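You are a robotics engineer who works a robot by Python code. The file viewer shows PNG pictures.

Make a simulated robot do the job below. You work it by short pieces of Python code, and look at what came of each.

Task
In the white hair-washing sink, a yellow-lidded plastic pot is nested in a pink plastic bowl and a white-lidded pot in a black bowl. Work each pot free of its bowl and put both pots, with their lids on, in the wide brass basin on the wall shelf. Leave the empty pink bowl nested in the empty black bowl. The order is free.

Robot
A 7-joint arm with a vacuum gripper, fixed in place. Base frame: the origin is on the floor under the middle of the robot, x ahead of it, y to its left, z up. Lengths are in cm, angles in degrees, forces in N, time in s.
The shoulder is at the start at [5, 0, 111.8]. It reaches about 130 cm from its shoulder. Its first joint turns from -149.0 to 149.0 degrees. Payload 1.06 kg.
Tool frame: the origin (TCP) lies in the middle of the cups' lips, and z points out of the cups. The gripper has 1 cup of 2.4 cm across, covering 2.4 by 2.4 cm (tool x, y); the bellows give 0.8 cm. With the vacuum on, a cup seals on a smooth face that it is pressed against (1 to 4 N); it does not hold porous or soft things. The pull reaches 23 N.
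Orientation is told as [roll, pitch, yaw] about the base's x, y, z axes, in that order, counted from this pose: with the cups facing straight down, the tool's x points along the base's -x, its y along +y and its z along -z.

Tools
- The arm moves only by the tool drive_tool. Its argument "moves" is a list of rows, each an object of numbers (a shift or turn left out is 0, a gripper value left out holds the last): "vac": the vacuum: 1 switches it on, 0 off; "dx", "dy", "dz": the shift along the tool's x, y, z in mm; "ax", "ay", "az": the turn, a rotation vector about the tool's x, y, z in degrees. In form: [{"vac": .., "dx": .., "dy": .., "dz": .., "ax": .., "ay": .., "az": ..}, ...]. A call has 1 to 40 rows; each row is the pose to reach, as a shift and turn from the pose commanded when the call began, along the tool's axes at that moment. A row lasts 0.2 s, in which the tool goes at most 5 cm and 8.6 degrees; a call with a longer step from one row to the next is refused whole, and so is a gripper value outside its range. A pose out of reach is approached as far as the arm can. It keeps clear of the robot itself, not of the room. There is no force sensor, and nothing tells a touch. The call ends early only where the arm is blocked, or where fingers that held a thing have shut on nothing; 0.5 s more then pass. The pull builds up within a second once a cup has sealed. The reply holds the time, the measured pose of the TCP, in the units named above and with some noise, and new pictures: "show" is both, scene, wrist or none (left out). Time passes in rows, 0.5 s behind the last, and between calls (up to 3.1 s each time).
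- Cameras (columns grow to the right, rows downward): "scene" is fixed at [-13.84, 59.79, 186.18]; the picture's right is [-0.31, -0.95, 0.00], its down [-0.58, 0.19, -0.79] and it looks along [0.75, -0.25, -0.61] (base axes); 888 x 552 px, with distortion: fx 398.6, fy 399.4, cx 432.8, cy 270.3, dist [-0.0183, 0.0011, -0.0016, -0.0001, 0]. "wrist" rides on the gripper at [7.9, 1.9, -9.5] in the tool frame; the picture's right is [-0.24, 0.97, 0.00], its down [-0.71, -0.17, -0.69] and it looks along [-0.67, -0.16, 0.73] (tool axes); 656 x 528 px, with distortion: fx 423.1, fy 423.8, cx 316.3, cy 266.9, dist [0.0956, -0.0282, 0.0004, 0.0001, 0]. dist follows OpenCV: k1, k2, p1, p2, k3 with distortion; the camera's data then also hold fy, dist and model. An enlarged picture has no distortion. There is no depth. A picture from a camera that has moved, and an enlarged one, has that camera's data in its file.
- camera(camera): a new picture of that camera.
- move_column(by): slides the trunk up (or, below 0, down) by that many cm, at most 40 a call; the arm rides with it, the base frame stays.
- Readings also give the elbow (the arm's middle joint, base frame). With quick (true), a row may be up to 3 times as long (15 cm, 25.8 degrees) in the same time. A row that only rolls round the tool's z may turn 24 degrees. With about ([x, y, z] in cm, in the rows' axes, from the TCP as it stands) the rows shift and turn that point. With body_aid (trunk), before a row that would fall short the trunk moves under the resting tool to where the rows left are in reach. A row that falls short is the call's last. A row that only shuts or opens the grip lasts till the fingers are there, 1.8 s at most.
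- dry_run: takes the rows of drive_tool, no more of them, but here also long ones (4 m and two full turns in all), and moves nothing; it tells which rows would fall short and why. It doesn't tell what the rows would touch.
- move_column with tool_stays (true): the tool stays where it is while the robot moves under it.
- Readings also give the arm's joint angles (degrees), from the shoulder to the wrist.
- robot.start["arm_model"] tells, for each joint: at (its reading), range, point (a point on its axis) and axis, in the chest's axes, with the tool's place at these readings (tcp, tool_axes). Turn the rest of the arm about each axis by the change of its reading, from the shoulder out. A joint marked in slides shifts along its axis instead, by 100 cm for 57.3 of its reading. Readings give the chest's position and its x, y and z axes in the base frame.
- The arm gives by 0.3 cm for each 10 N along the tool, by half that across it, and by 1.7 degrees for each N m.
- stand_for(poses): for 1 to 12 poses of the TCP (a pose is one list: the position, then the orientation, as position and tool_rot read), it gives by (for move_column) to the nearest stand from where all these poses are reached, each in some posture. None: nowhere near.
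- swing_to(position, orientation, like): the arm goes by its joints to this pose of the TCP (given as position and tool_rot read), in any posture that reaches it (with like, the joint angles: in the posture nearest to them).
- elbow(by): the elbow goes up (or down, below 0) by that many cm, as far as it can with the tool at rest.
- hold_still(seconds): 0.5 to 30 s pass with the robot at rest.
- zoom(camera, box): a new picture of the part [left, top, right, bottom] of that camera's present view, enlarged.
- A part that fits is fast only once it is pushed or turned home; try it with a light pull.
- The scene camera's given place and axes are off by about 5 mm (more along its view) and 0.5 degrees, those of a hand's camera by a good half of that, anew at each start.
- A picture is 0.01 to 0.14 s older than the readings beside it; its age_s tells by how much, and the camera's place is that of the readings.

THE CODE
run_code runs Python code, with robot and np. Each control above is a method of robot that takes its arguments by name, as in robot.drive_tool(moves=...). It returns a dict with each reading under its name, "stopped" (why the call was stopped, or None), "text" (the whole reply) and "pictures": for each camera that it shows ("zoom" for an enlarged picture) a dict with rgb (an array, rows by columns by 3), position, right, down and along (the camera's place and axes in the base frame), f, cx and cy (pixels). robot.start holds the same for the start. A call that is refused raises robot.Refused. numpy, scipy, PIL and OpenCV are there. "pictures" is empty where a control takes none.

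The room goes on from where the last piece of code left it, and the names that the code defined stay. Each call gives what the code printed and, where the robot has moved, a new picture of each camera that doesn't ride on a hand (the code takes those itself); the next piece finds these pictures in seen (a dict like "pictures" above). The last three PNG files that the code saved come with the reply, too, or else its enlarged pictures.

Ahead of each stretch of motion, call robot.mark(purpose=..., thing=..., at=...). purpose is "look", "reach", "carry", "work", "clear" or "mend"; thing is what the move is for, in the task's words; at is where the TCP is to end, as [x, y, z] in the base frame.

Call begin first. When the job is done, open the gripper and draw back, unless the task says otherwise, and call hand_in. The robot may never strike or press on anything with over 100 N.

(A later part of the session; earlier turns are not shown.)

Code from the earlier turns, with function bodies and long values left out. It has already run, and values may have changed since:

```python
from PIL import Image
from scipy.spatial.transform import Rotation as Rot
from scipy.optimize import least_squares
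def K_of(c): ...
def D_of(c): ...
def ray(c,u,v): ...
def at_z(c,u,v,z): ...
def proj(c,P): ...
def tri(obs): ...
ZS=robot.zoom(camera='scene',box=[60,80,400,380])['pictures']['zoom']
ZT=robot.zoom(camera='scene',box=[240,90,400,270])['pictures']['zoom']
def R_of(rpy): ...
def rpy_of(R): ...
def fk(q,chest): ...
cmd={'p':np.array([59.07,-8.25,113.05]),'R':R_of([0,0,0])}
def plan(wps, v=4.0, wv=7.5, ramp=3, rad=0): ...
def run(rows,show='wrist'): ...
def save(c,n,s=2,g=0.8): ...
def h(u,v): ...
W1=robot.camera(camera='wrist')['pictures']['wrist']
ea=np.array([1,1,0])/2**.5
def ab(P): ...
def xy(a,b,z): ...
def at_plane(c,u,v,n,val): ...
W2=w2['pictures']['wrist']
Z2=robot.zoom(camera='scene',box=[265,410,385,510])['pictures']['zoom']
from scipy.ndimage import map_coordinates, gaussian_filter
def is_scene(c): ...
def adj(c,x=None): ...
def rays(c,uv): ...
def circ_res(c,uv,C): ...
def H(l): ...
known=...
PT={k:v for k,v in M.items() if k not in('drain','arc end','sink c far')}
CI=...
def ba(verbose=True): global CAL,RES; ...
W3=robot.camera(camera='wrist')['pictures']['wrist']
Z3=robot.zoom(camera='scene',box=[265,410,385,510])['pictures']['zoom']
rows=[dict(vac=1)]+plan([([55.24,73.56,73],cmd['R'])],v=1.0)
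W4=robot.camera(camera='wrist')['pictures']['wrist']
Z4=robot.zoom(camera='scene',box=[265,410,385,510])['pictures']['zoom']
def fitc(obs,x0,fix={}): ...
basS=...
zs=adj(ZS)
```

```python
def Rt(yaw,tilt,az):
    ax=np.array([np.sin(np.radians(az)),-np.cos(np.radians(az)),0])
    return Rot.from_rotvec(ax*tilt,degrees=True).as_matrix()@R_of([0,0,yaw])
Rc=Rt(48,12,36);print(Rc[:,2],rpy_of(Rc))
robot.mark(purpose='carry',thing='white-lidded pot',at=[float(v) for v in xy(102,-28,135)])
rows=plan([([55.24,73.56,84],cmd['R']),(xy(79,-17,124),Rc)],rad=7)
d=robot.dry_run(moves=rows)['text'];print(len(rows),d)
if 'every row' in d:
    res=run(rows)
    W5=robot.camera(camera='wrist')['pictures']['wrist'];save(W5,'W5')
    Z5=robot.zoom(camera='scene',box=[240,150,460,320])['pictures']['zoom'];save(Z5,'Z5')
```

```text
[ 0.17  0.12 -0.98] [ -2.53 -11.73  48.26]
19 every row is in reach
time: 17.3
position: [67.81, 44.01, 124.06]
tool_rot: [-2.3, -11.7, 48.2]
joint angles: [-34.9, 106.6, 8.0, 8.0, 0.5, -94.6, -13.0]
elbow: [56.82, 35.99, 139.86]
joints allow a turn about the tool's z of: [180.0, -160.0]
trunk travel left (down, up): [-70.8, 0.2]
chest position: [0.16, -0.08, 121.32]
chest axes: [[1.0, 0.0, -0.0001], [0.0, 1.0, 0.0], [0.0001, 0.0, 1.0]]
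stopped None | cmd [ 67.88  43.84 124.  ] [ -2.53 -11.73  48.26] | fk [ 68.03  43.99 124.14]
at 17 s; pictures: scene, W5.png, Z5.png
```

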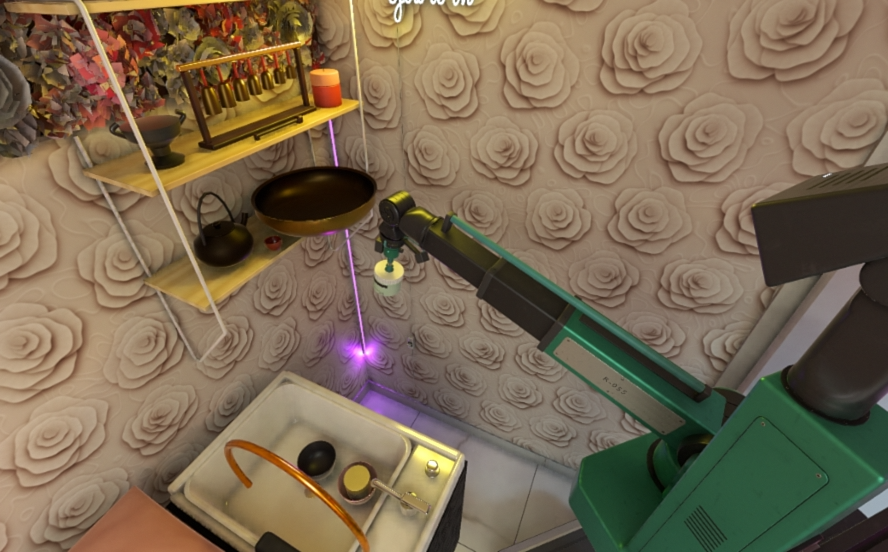

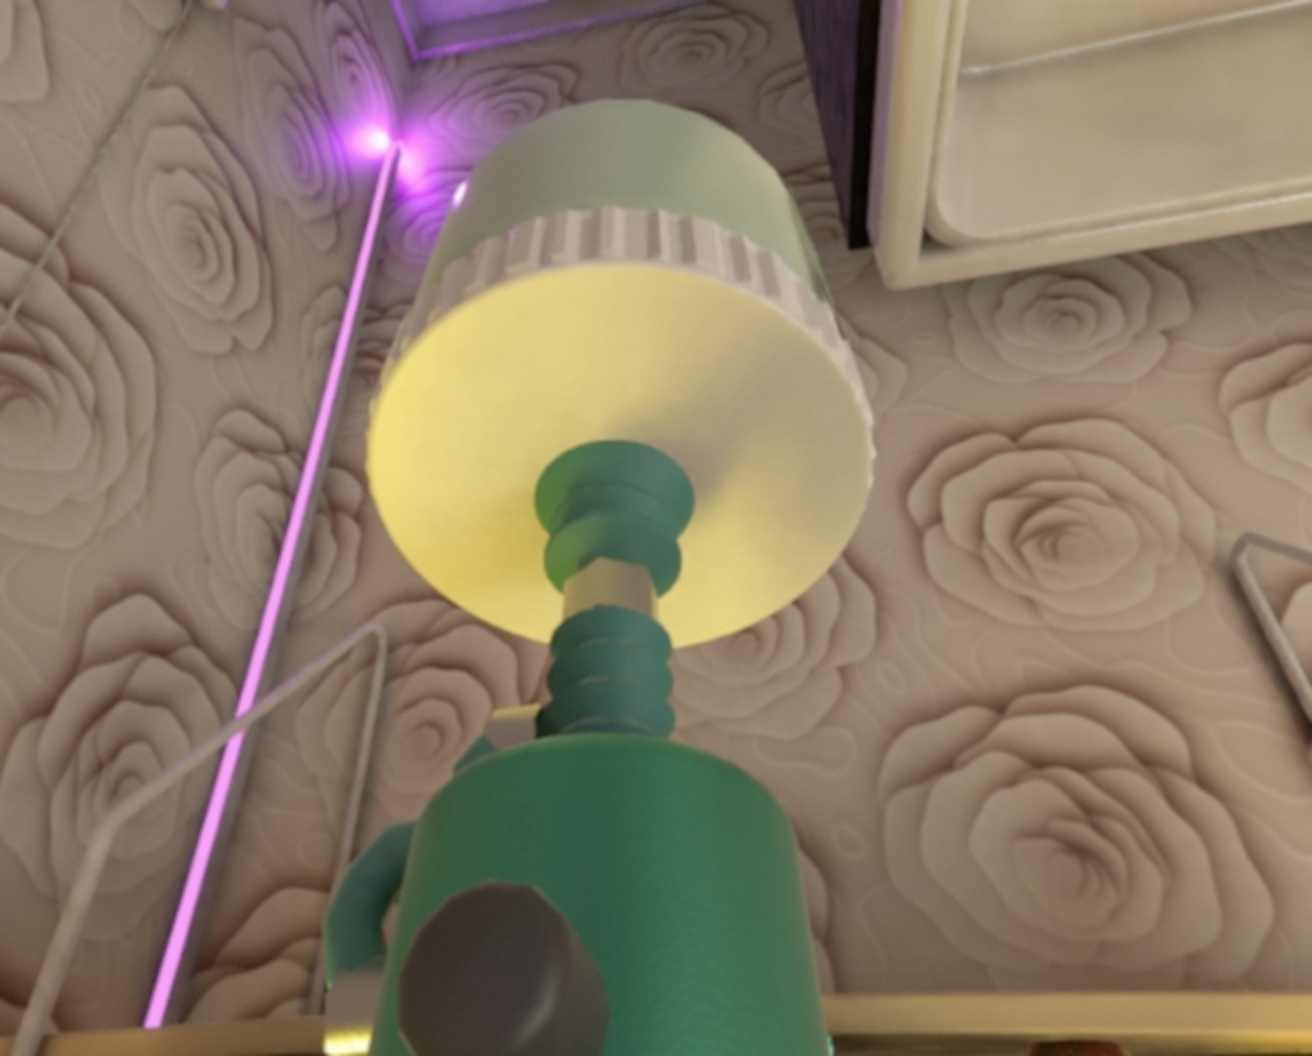

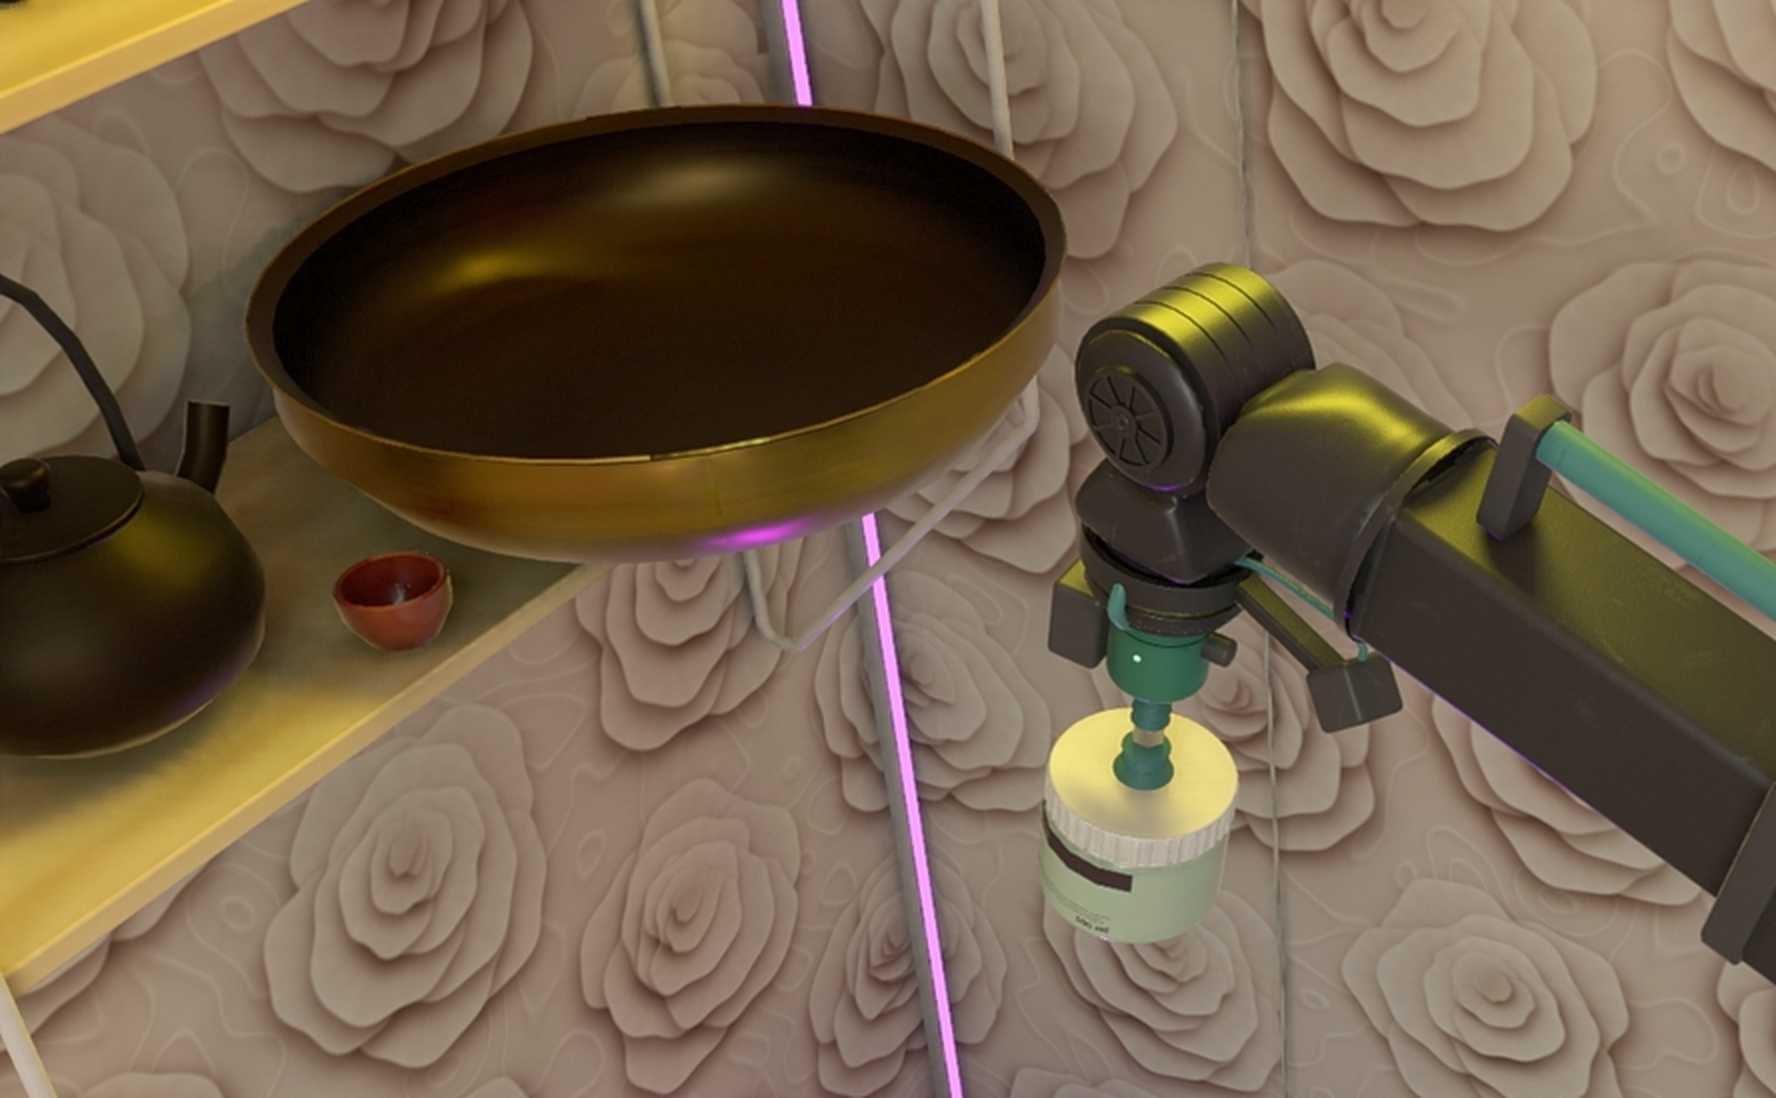

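```python
known.append((Z5,h(1143,770),[67.88,43.97,124.08],1.5))
PT['floor corner'].append((W5,*h(414,57)));PT['light'].append((W5,*h(393,149)))
PT['frameR low']=[(Z5,*h(790,645)),(W5,*h(378,626))]
PT['frameR knee']=[(Z5,*h(1032,425)),(W5,*h(108,826))]
PT['frameL low']=[(ZS,*h(785,1023)),(W5,*h(1243,543))]
PT['rose1']=[(Z5,*h(408,853)),(W5,*h(1078,876))]
PT['rose2']=[(ZS,*h(1068,952)),(W5,*h(1068,540))]
ba()
w5=adj(W5);z5=adj(Z5)
def line_ab(c1,uv1,c2,uv2):
    (o1,d1),(o2,d2)=[tuple(ab(q)[[0,2]] for q in ray(c,*uv)) for c,uv in((c1,uv1),(c2,uv2))]
    t=np.linalg.solve(np.stack([d1,-d2],1),o2-o1);return o1+t[0]*d1
print('shelf front lower edge',line_ab(w5,h(1000,994),z5,h(300,790)),line_ab(w5,h(200,1026),z5,h(560,600)))
print('shelf front top edge',line_ab(w5,h(1000,1020),z5,h(300,765)))
Z6=robot.zoom(camera='scene',box=[245,160,385,245])['pictures']['zoom'];save(Z6,'Z6',g=.45)
Z7=robot.zoom(camera='scene',box=[285,430,385,510])['pictures']['zoom'];save(Z7,'Z7',g=.55)
```

```text
cal [ 0.39 -0.26 -0.17  0.35  0.18  0.19  0.28  0.07 -0.46 -0.    0.   -0.02
  1.21] known [-0.39  0.14 -0.64  0.54  0.6  -0.1   1.39  2.24  0.65  1.98  0.09 -1.2 ] cup [-0.13 -0.39 -0.11  0.03 -0.54  0.14  0.45]
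yellow [44.54 62.94 69.96] [76.   13.01 69.96] sd [0.15 0.15 0.29] res 0.2
knob [36.42 42.72 80.26] [55.96  4.46 80.26] sd [0.11 0.13 0.23] res 0.5
lever end R [26.1  46.62 82.1 ] [51.42 14.51 82.1 ] sd [0.11 0.12 0.2 ] res 0.1
lever end L [24.6  48.18 82.25] [51.46 16.67 82.25] sd [0.11 0.14 0.21] res 0.8
spout [36.7  58.38 81.16] [67.23 15.33 81.16] sd [0.13 0.15 0.23] res 0.3
sink c near [38.01 32.52 76.8 ] [49.88 -3.88 76.8 ] sd [0.12 0.12 0.28] res 1.9
gap [44.56 46.09 76.32] [64.1   1.08 76.32] sd [0.12 0.14 0.26] res 0.2
floor corner [126.72  49.58   7.31] [124.66 -54.54   7.31] sd [0.67 0.42 1.05] res 1.8
light [129.33  49.62  25.93] [126.53 -56.37  25.93] sd [0.56 0.31 0.72] res 1.0
frameR low [117.65  55.11 100.18] [122.16 -44.23 100.18] sd [0.99 0.25 0.59] res 0.2
frameR knee [103.43  41.4  120.36] [102.41 -43.86 120.36] sd [1.01 0.13 0.31] res 0.8
frameL low [ 75.62  98.03 100.  ] [122.79  15.85 100.  ] sd [0.2  0.32 0.3 ] res 1.9
rose1 [ 78.37  72.13 123.61] [106.42  -4.41 123.61] sd [0.17 0.2  0.13] res 20.9
rose2 [ 75.71  75.41 108.34] [106.86  -0.21 108.34] sd [0.19 0.3  0.26] res 27.4
circle white [55.19 73.57 70.28  3.79] [91.04 13.   70.28] sd [0.03 0.06 0.09 0.02] res 2.6
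circle yellow [44.58 62.95 70.15  3.66] [76.04 12.99 70.15] sd [0.11 0.06 0.23 0.02] res 1.8
circle black [55.16 73.57 68.33  5.72] [91.02 13.02 68.33] sd [0.03 0.07 0.12 0.04] res 2.1
circle pink [44.54 62.93 68.27  5.71] [75.99 13.   68.27] sd [0.12 0.07 0.25 0.03] res 3.9
shelf front lower edge [103.8 127.8] [103.87 127.82]
shelf front top edge [104.1 128.5]
at 17 s; pictures: Z6.png, Z7.png
```

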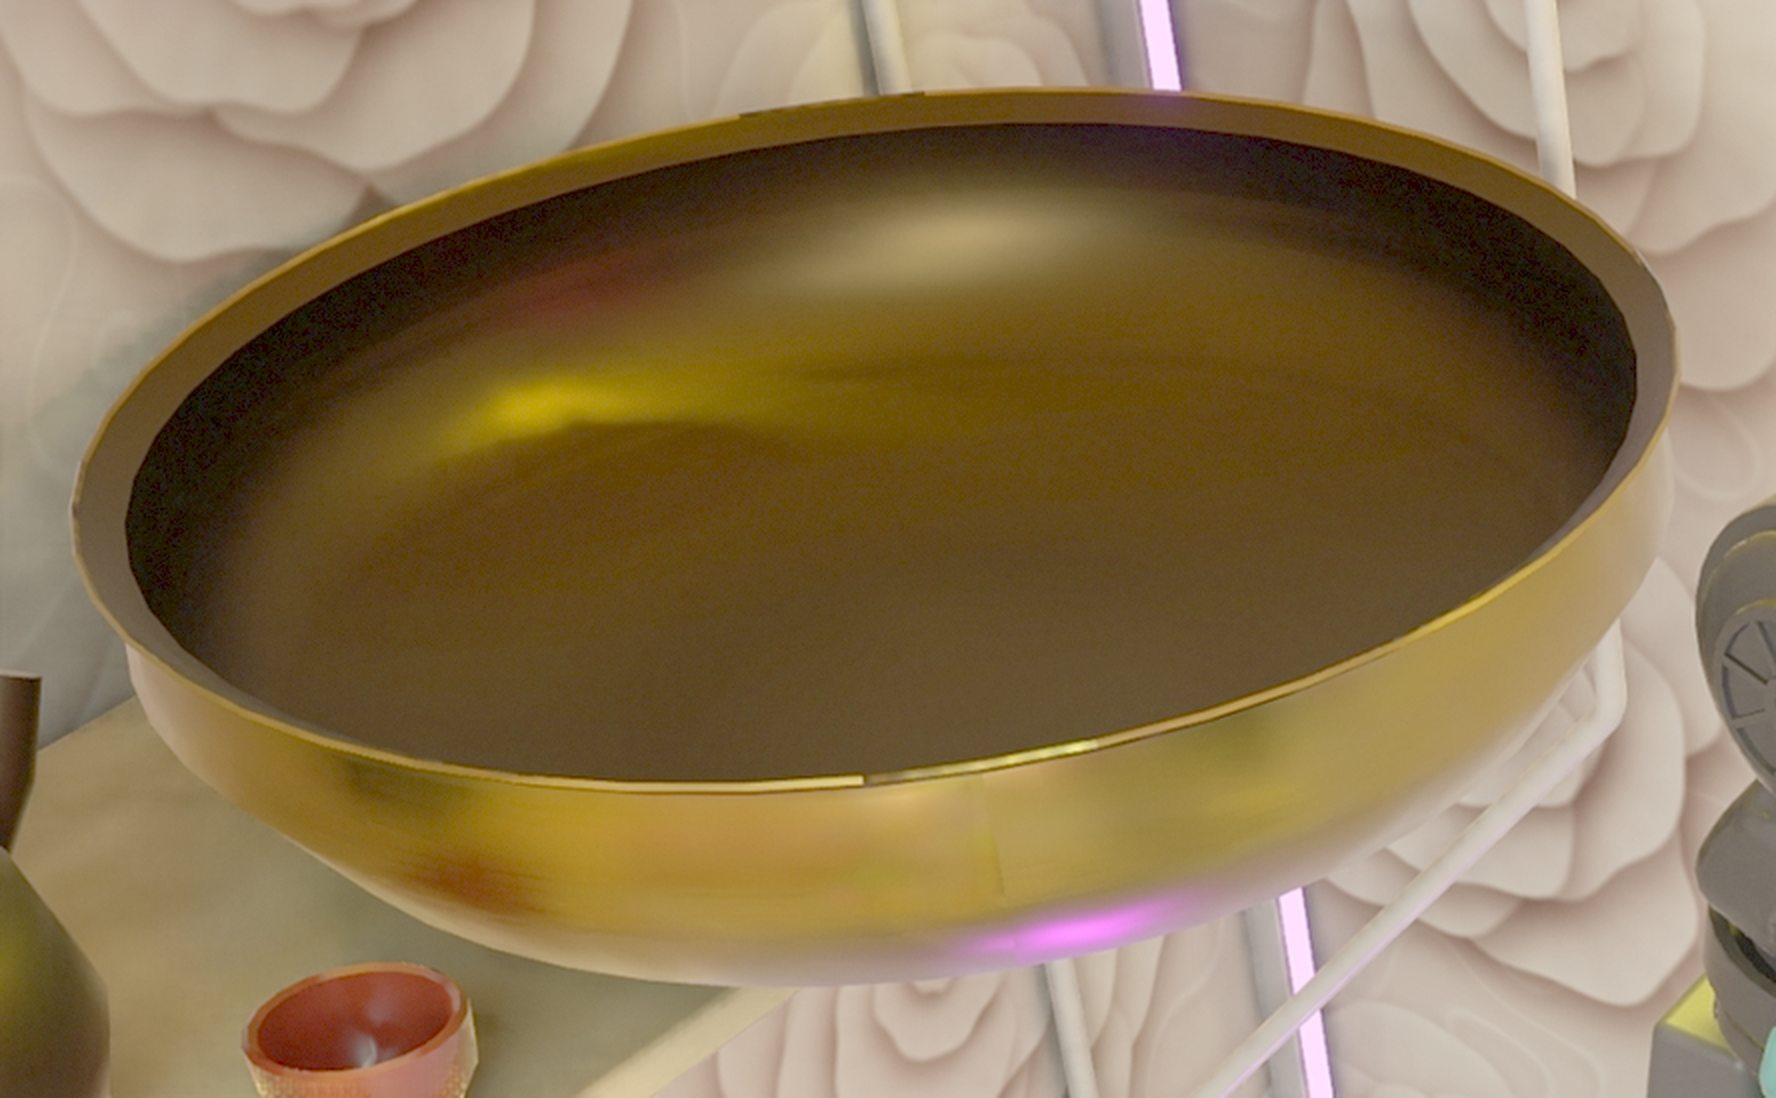

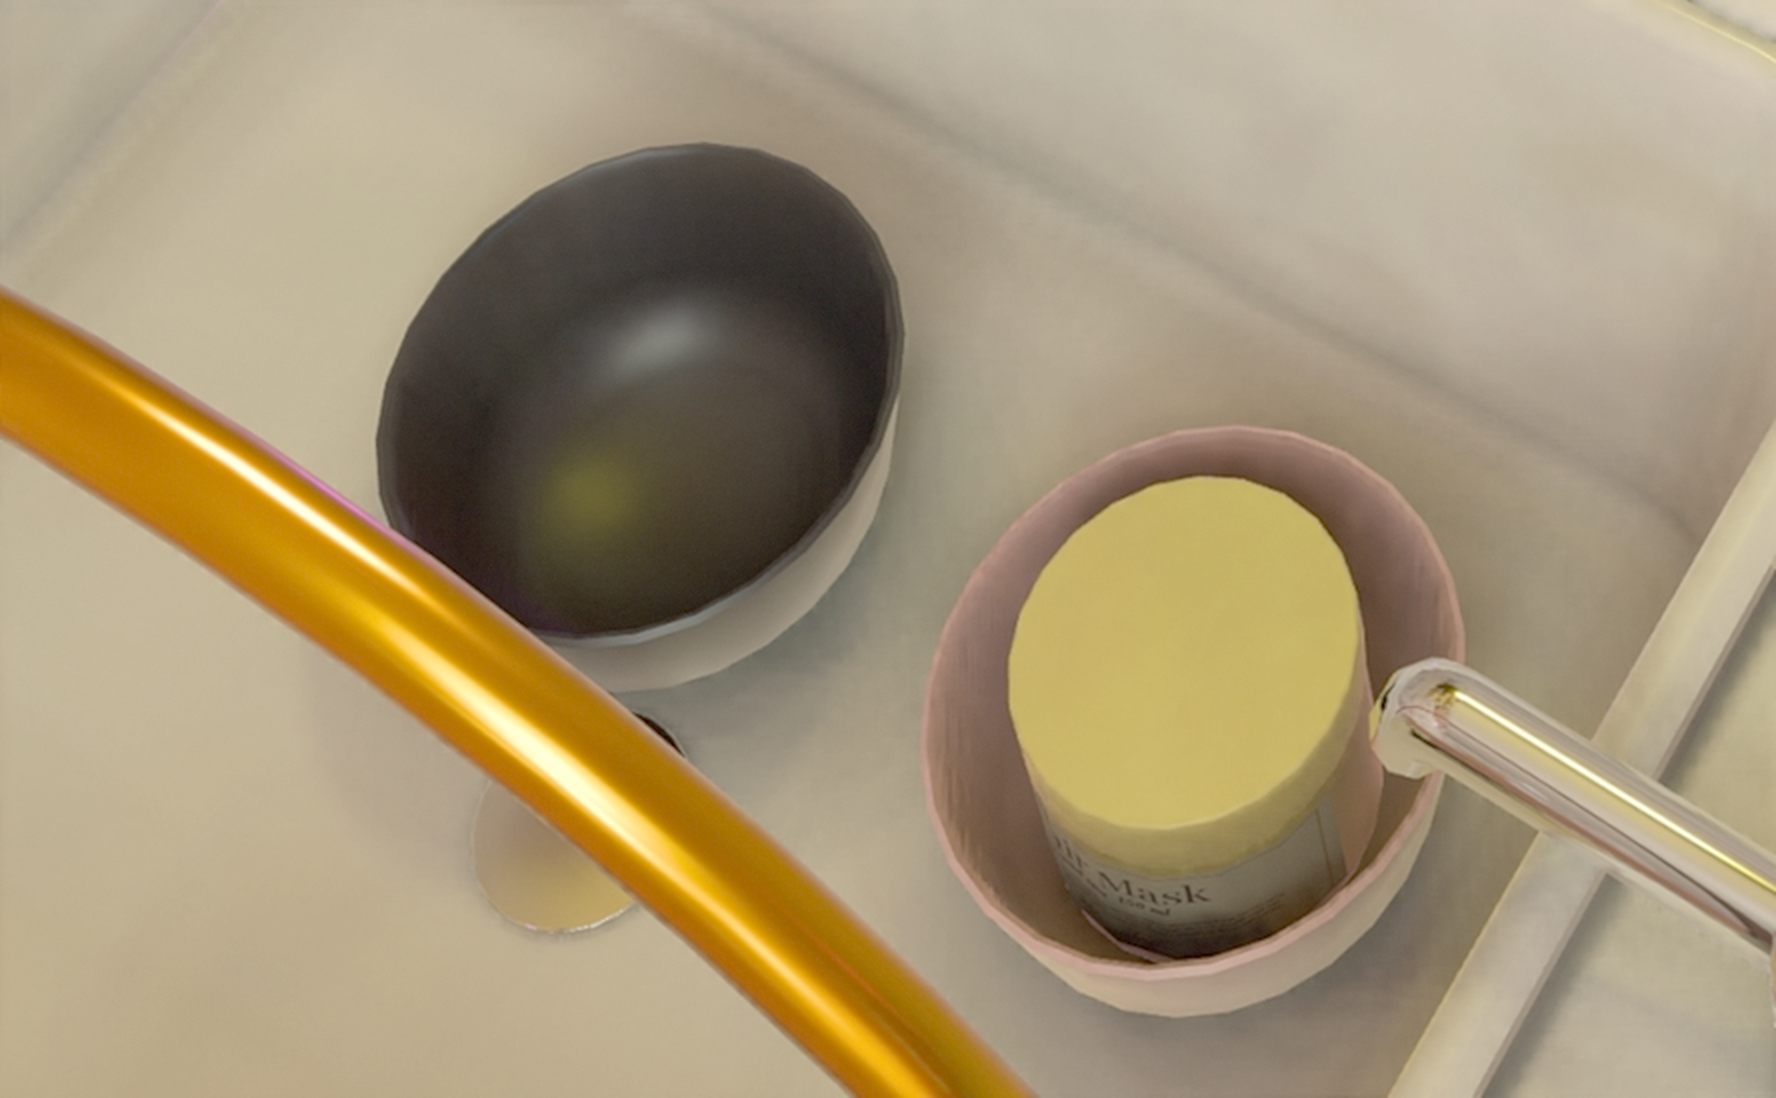

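```python
del PT['rose1'],PT['rose2']
rows=plan([(xy(79.5,-19,146),Rc),(xy(86,-22,147),Rc)],rad=6)
d=robot.dry_run(moves=rows)['text'];print(len(rows),d)
if 'every row' in d:
    res=run(rows)
    W8=robot.camera(camera='wrist')['pictures']['wrist'];save(W8,'W8',g=.6)
    Z8=robot.zoom(camera='scene',box=[230,70,470,250])['pictures']['zoom'];save(Z8,'Z8')
```

```text
10 every row is in reach
time: 19.8
position: [76.37, 45.34, 147.31]
tool_rot: [-2.3, -11.7, 48.2]
joint angles: [-32.2, 119.1, 12.6, 12.6, 1.0, -107.1, -15.4]
elbow: [65.69, 37.95, 161.22]
joints allow a turn about the tool's z of: [180.0, -150.0]
trunk travel left (down, up): [-70.8, 0.2]
chest position: [0.15, -0.07, 121.32]
chest axes: [[1.0, 0.0, 0.0], [0.0, 1.0, -0.0001], [0.0, 0.0001, 1.0]]
stopped None | cmd [ 76.37  45.25 147.  ] [ -2.53 -11.73  48.26] | fk [ 76.38  45.18 147.18]
at 20 s; pictures: scene, W8.png, Z8.png
```

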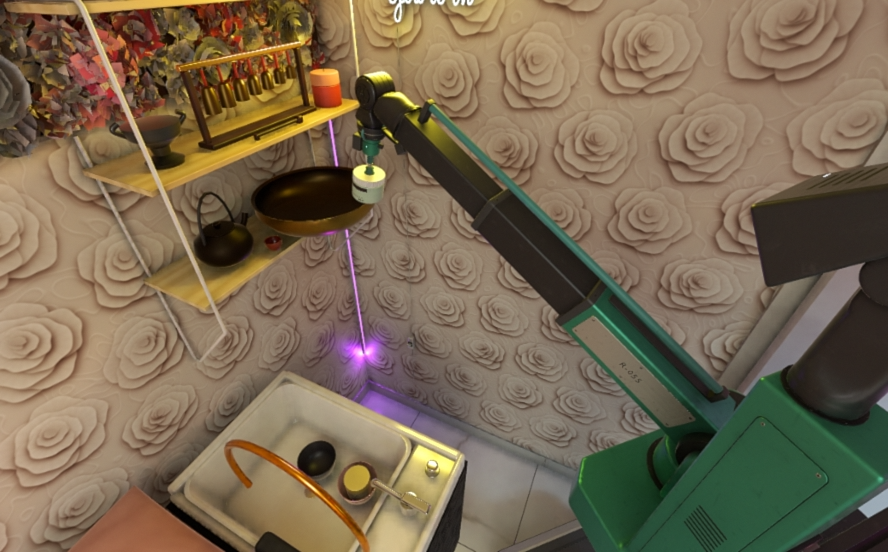

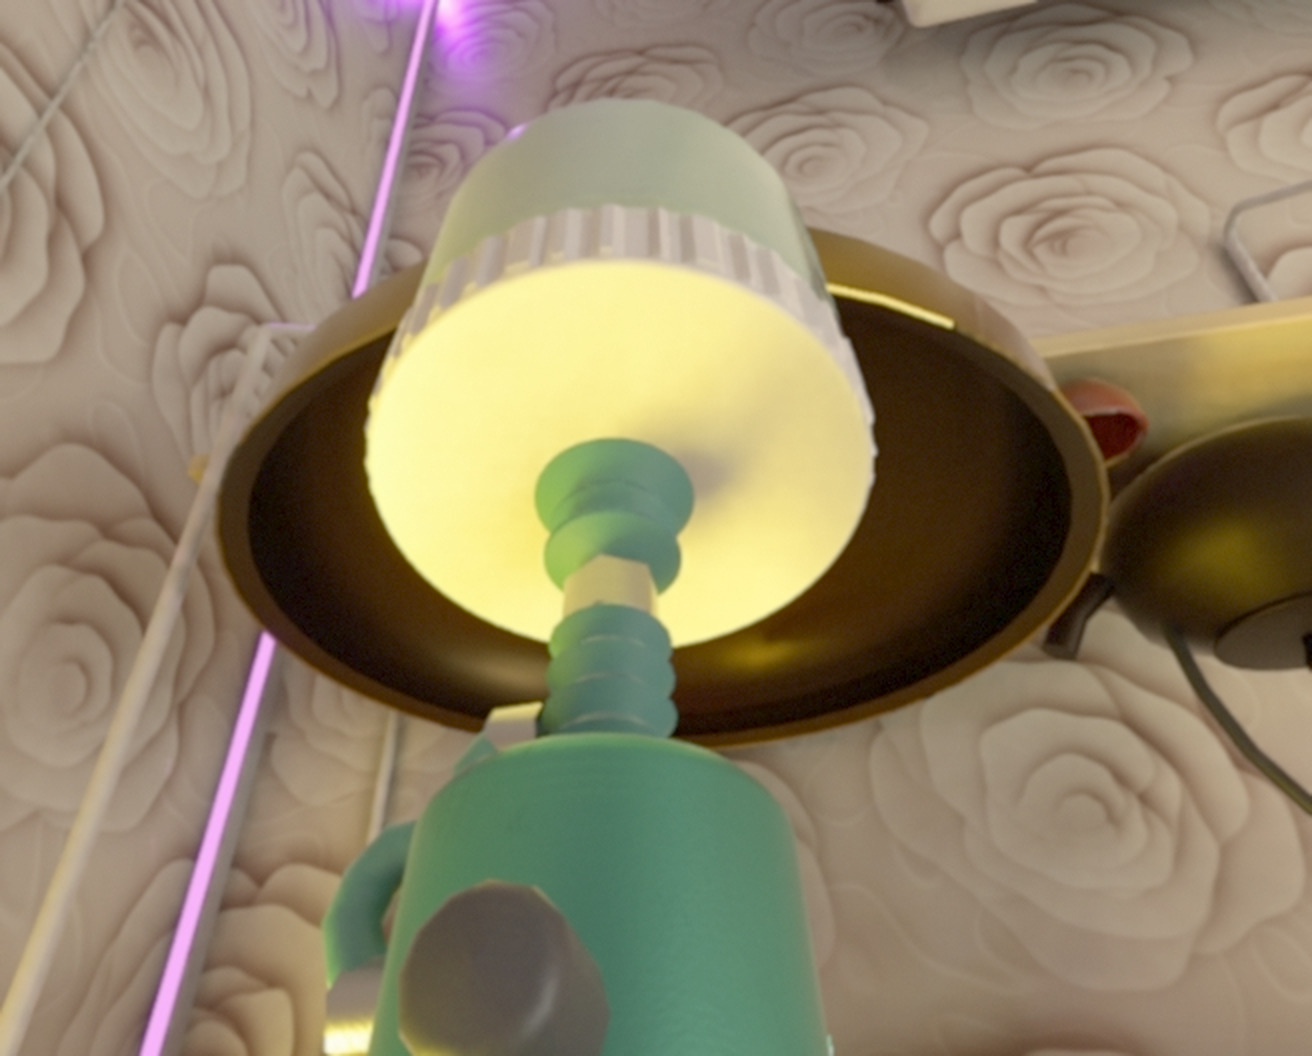

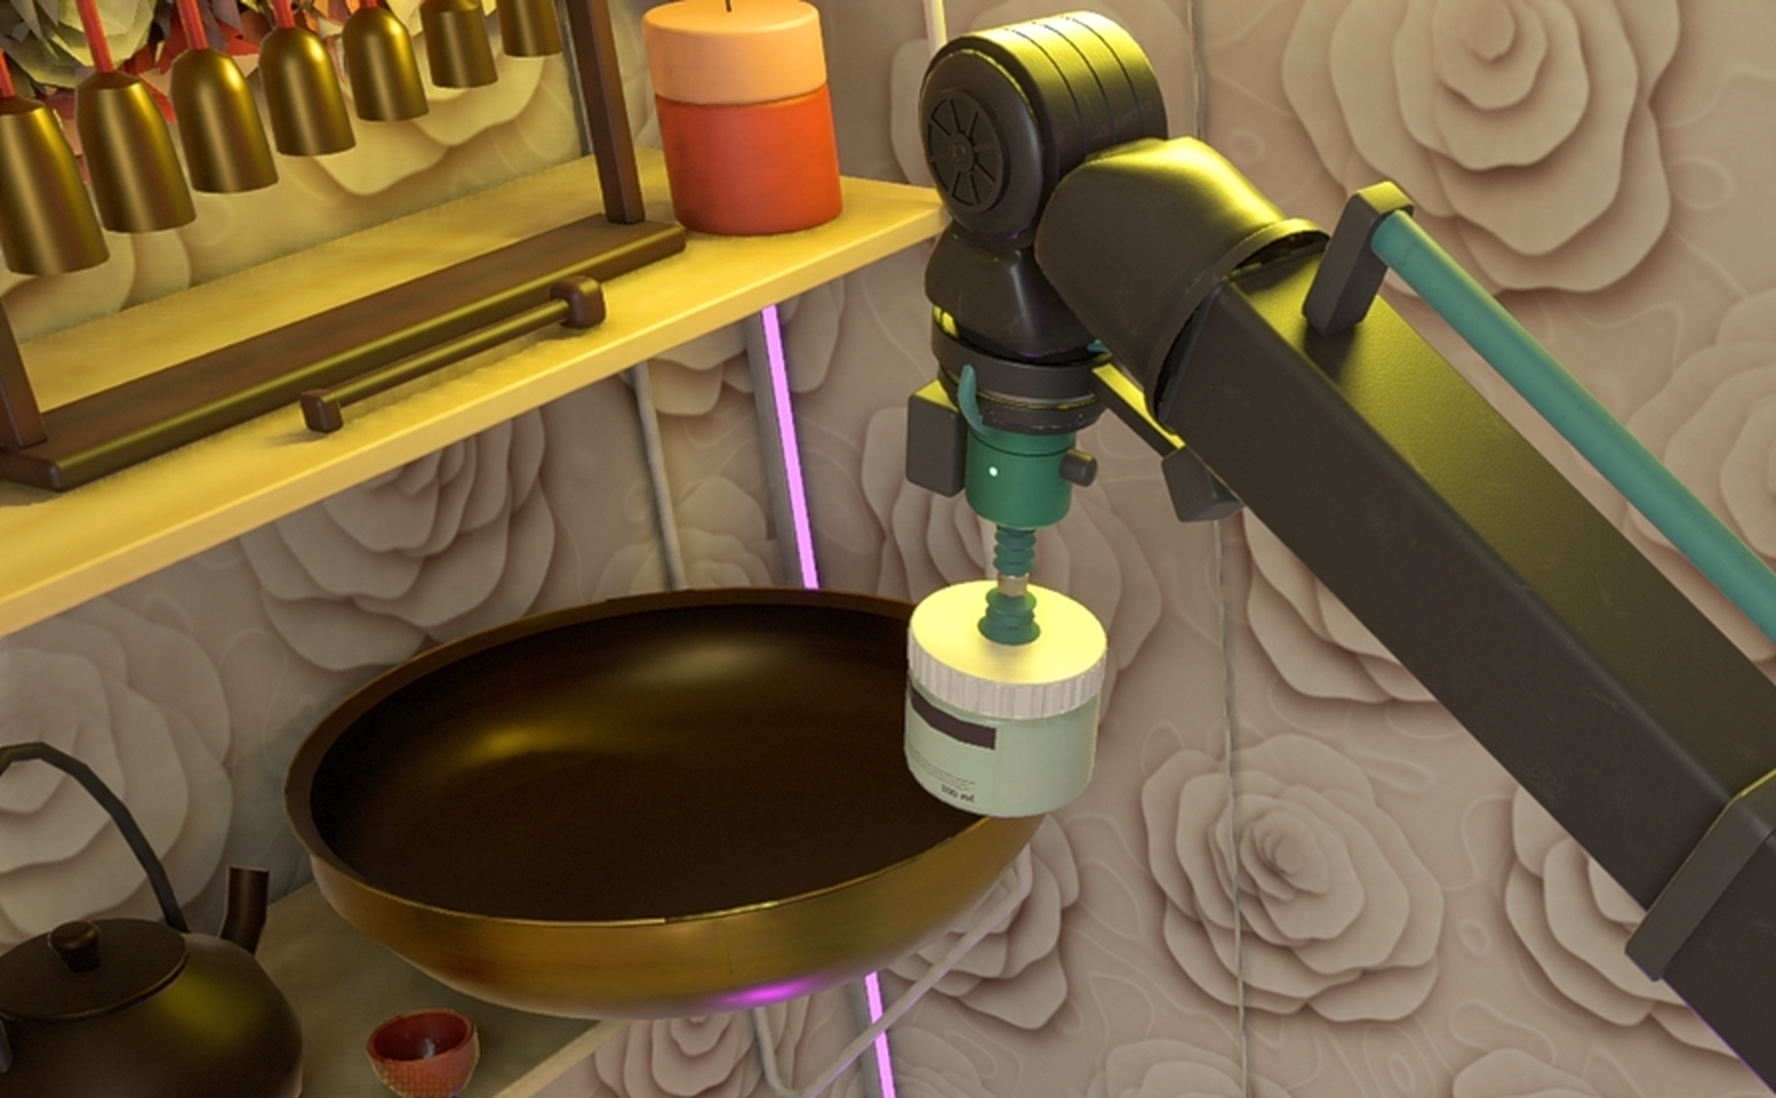

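```python
known.append((Z8,h(1009,629),[76.37,45.27,147.24],1.5))
CI['basin']=([92,58,137,17],[(ZT,basS,2),(W8,H([(216,515),(232,455),(290,385),(380,330),(240,600),(320,672),(420,717),(760,745),(900,708),(1020,640),(1090,565),(1109,500),(1085,425),(1020,362),(940,318),(850,289)]),1.5)])
PT['frameL low'].append((W8,*h(1232,215)))
PT['frameR knee'].append((W8,*h(265,330)))
PT['spout tea']=[(Z8,*h(248,871)),(W8,*h(1061,650))]
ba()
B=RES['c_basin']
z6=adj(Z6);w8=adj(W8)
flo=H([(330,590),(450,470),(600,420),(850,370),(1100,360),(1400,410),(1520,490)])
print('floor',fitc([(Z6,flo)],[B[0],B[1],130,12],{0:B[0],1:B[1]}))
# outer profile from silhouettes: for each z the least distance of the silhouette rays from the axis
sil=[(z6,p) for p in H([(130,680),(150,725),(200,780),(300,850),(400,910),(500,950),(650,980),(800,987),(950,978),(1100,952),(1250,905),(1400,835),(1520,730),(1610,630),(1660,545)])]+[(w8,p) for p in H([(815,228),(900,255),(980,295),(1030,345),(420,263),(360,293),(310,335)])]
for zz in np.arange(127,138,1.):
    print(zz,min(np.linalg.norm(at_z(c,*p,zz)[:2]-B[:2]) for c,p in sil).round(1))
print('shelf top edge',line_ab(w8,h(1200,333),adj(Z5),h(300,765)),'low',line_ab(w8,h(1200,315),adj(Z5),h(300,790)))
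ZZ=robot.zoom(camera='wrist',box=[330,100,600,390])['pictures']['zoom'];save(ZZ,'ZZ',g=.45)
ims=[robot.zoom(camera='scene',box=[245,160,385,245])['pictures']['zoom']['rgb'].astype(float) for i in range(4)]
im=gaussian_filter(np.mean(ims,0),(1.5,1.5,0));im=np.clip(im*4,0,255).astype(np.uint8)
Image.fromarray(im).resize((1776,1098)).save('Z9.png')
```

```text
cal [ 0.27 -0.14 -0.25  0.42  0.22  0.15  0.29  0.07 -0.51 -0.01 -0.04  0.05
  1.21] known [-0.47  0.64 -0.29  0.66  0.54 -0.07  1.22  2.37  0.53  2.07  0.49 -1.18
  0.24 -0.75] cup [-0.17 -0.42 -0.12  0.01 -0.55  0.09  0.4 ]
yellow [44.56 62.94 69.96] [76.01 13.   69.96] sd [0.15 0.15 0.28] res 0.1
knob [36.42 42.73 80.28] [55.97  4.46 80.28] sd [0.11 0.13 0.22] res 0.5
lever end R [26.1  46.64 82.12] [51.43 14.53 82.12] sd [0.11 0.12 0.19] res 0.2
lever end L [24.6  48.2  82.27] [51.48 16.69 82.27] sd [0.11 0.14 0.2 ] res 0.9
spout [36.71 58.4  81.16] [67.25 15.34 81.16] sd [0.13 0.15 0.23] res 0.4
sink c near [38.01 32.52 76.84] [49.87 -3.88 76.84] sd [0.12 0.12 0.28] res 1.9
gap [44.57 46.09 76.34] [64.11  1.08 76.34] sd [0.12 0.14 0.26] res 0.2
floor corner [126.66  49.45   7.48] [124.53 -54.59   7.48] sd [0.63 0.37 0.99] res 1.4
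light [129.32  49.54  25.98] [126.47 -56.41  25.98] sd [0.55 0.31 0.73] res 1.1
frameR low [117.92  55.12 100.04] [122.36 -44.41 100.04] sd [0.96 0.25 0.57] res 0.1
frameR knee [104.29  41.4  120.15] [103.01 -44.47 120.15] sd [0.25 0.1  0.15] res 1.5
frameL low [ 75.62  98.01 100.  ] [122.78  15.83 100.  ] sd [0.15 0.28 0.32] res 2.0
spout tea [ 86.34  76.64 136.64] [115.24  -6.86 136.64] sd [0.17 0.2  0.15] res 0.1
circle white [55.19 73.55 70.3   3.8 ] [91.03 12.98 70.3 ] sd [0.03 0.06 0.08 0.02] res 2.6
circle yellow [44.6  62.94 70.13  3.66] [76.04 12.97 70.13] sd [0.11 0.06 0.23 0.02] res 1.9
circle black [55.16 73.55 68.36  5.72] [91.01 13.   68.36] sd [0.03 0.07 0.11 0.04] res 2.1
circle pink [44.55 62.91 68.27  5.72] [75.99 12.99 68.27] sd [0.12 0.07 0.25 0.03] res 3.7
circle basin [ 93.01  58.19 136.92  17.13] [106.91 -24.62 136.92] sd [0.13 0.09 0.1  0.08] res 2.0
floor (array([ 93.01,  58.19, 131.49,  14.01]), np.float64(12.367057459948198))
127.0 8.5
128.0 10.1
129.0 11.8
130.0 13.4
131.0 14.5
132.0 15.4
133.0 16.1
134.0 16.7
135.0 17.0
136.0 17.3
137.0 17.7
shelf top edge [104.03 128.58] low [103.84 127.78]
at 20 s; pictures: ZZ.png, Z9.png
```

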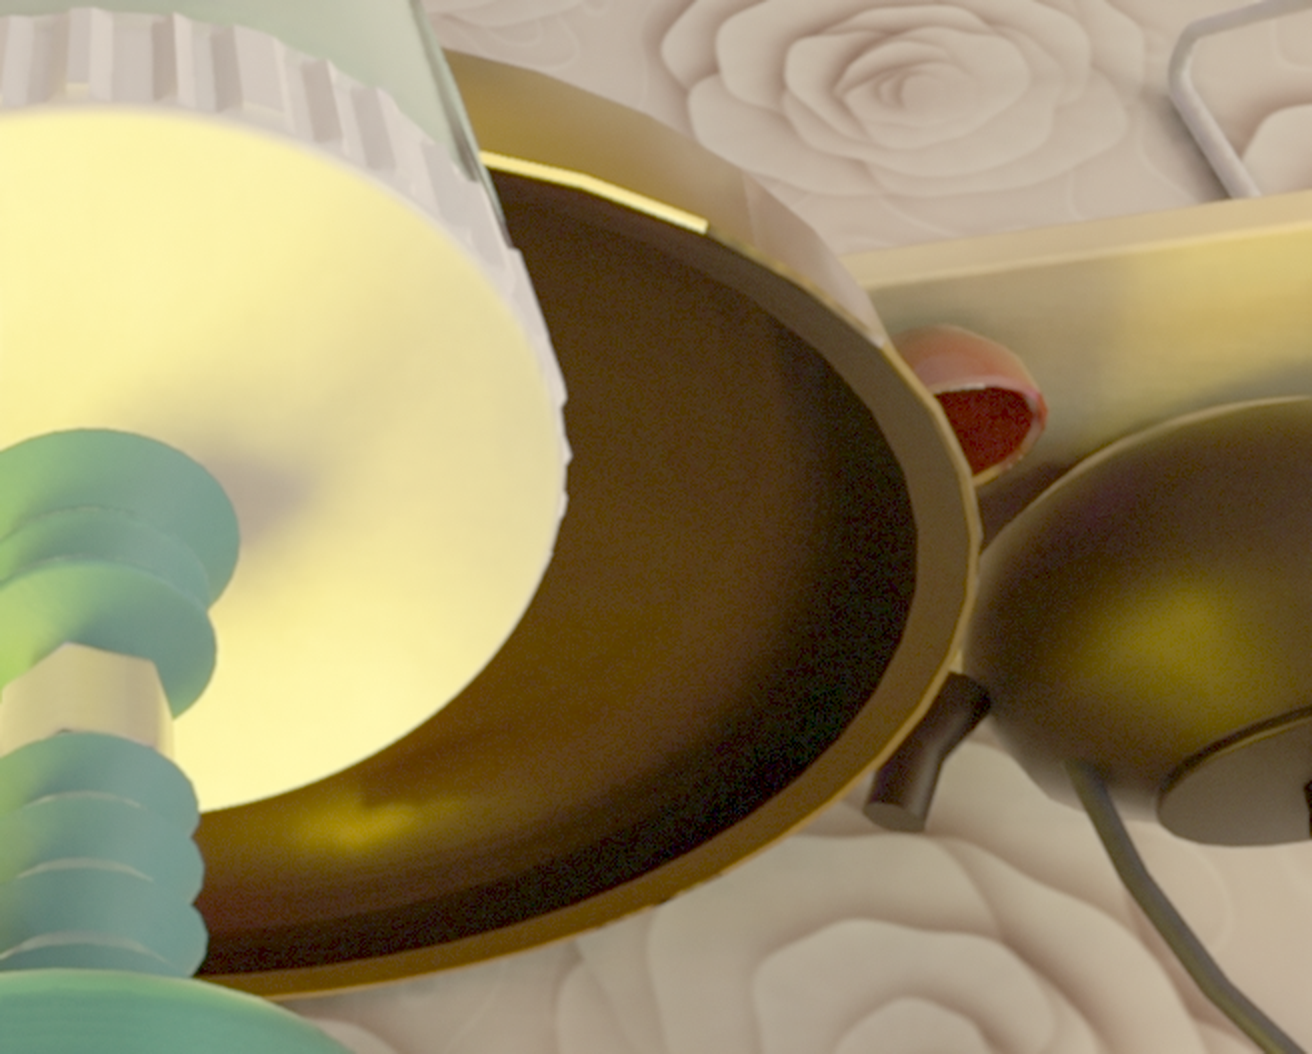

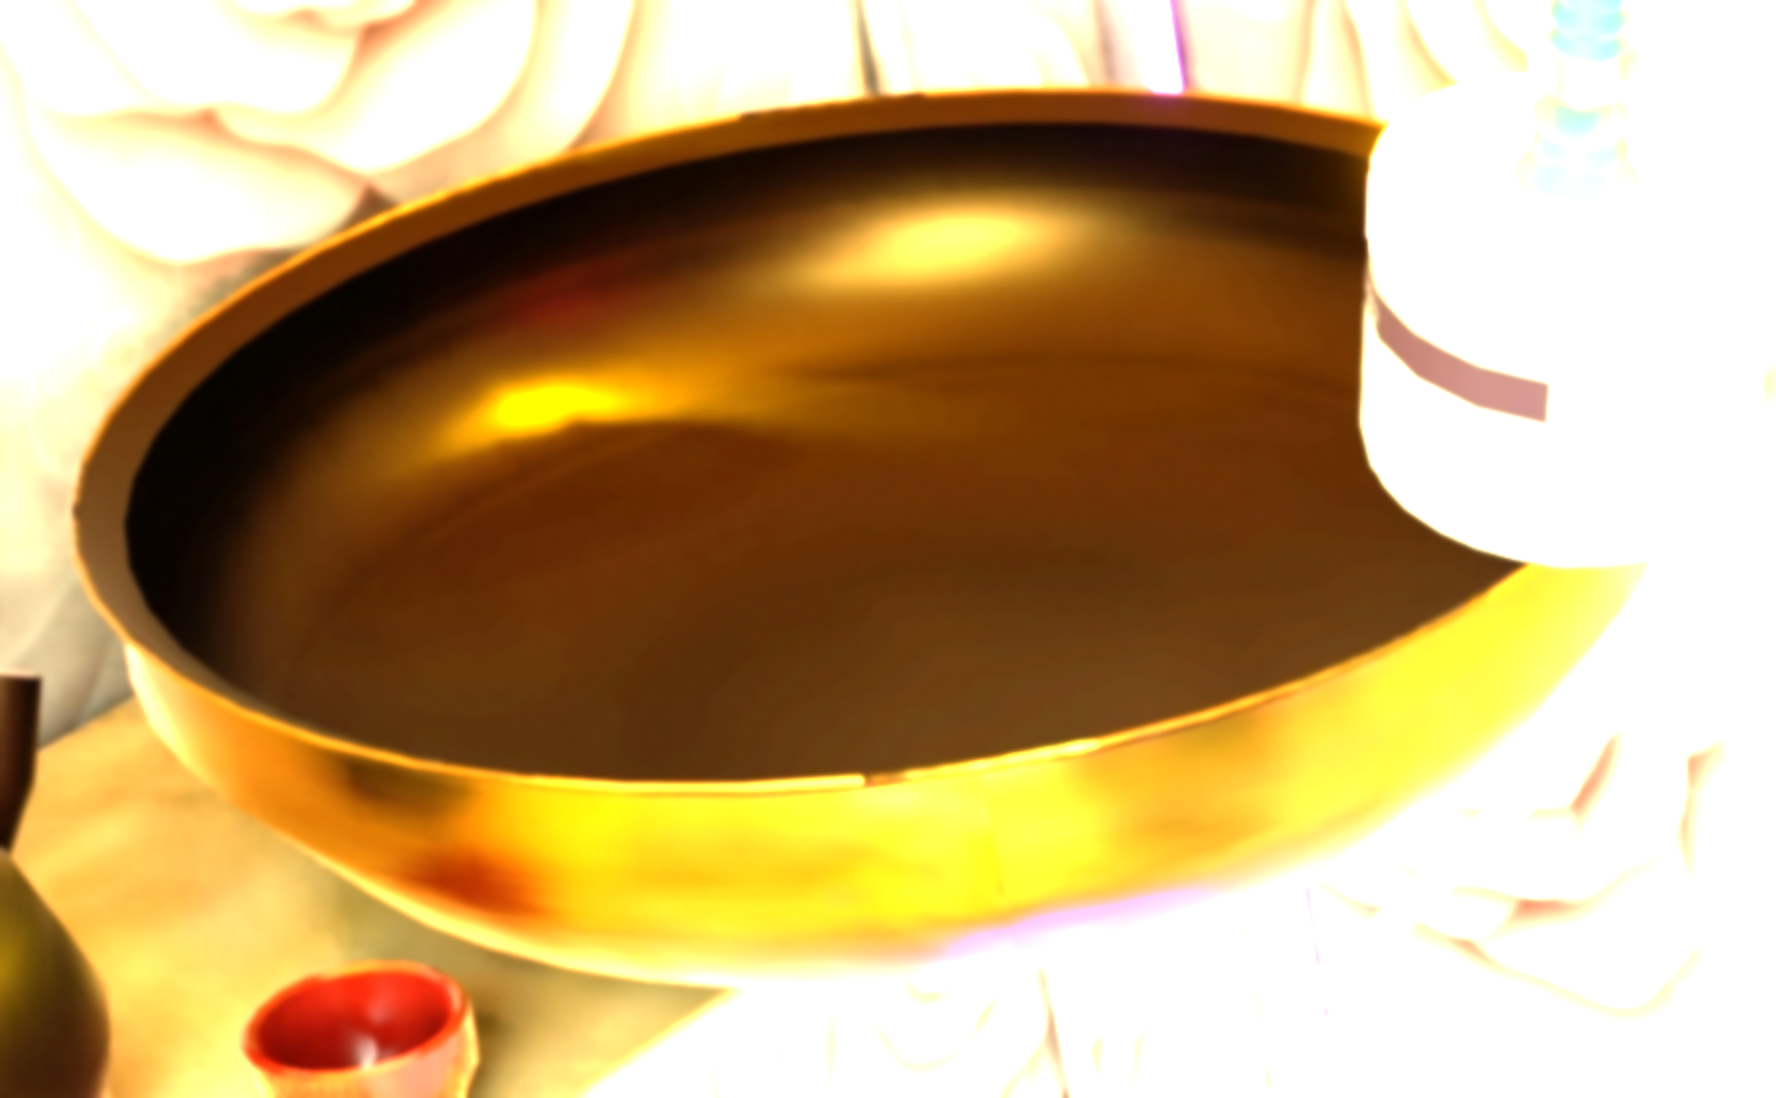

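```python
print('ring',fitc([(Z6,H([(630,730),(680,650),(850,575),(1050,550),(1250,570)]))],[B[0],B[1],129,7],{0:B[0],1:B[1]}))
zs=adj(ZS);U=at_plane(zs,*h(349,331),ea,124);print('upper',ab(U),ab(at_z(zs,*h(608,411),U[2])),ab(at_z(zs,*h(1379,84),U[2])))
L=at_plane(zs,*h(580,733),ea,124);print('lower',ab(L),ab(at_z(zs,*h(803,830),L[2])))
cmd['p']=np.array([76.37,45.27,147.2])
Rp=Rt(48,9.5,33)
bot=xy(101.9,-29.3,131.2+3.8*np.sin(np.radians(9.5)))
tcp=bot-5.9*Rp[:,2];print('tcp',ab(tcp),'wrist',ab(tcp-19.3*Rp[:,2]))
robot.mark(purpose='carry',thing='white-lidded pot',at=[float(v) for v in tcp-[0,0,1.4]])
rows=plan([(xy(96.3,-27,146.3),Rp),(tcp+[0,0,2.2],Rp),(tcp,Rp)],v=2.4,rad=[4,2])
d=robot.dry_run(moves=rows)['text'];print(len(rows),d)
if 'every row' in d:
    res=run(rows)
    W9=robot.camera(camera='wrist')['pictures']['wrist'];save(W9,'W9',g=.6)
    Z9=robot.zoom(camera='scene',box=[200,70,440,250])['pictures']['zoom'];save(Z9,'Z9',g=.6)
```

```text
ring (array([ 93.01,  58.19, 129.29,   7.48]), np.float64(13.736586387290547))
upper [124.    18.04 156.04] [103.01  18.   156.04] [103.34 -46.15 156.04]
lower [124.    17.93 129.02] [103.51  17.88 129.02]
tcp [100.95 -29.1  137.65] wrist [ 97.83 -28.44 156.68]
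12 every row is in reach
time: 22.4
position: [92.0, 50.9, 137.54]
tool_rot: [-2.8, -9.2, 48.3]
joint angles: [-30.3, 109.9, 16.0, 16.0, 0.3, -100.3, -17.7]
elbow: [81.24, 44.3, 153.63]
joints allow a turn about the tool's z of: [190.0, -150.0]
trunk travel left (down, up): [-70.8, 0.2]
chest position: [0.16, -0.06, 121.32]
chest axes: [[1.0, 0.0, -0.0001], [0.0, 1.0, -0.0001], [0.0001, 0.0001, 1.0]]
stopped None | cmd [ 91.96  50.81 137.65] [-2.48 -9.17 48.2 ] | fk [ 92.2   50.92 137.64]
at 22 s; pictures: scene, W9.png, Z9.png
```

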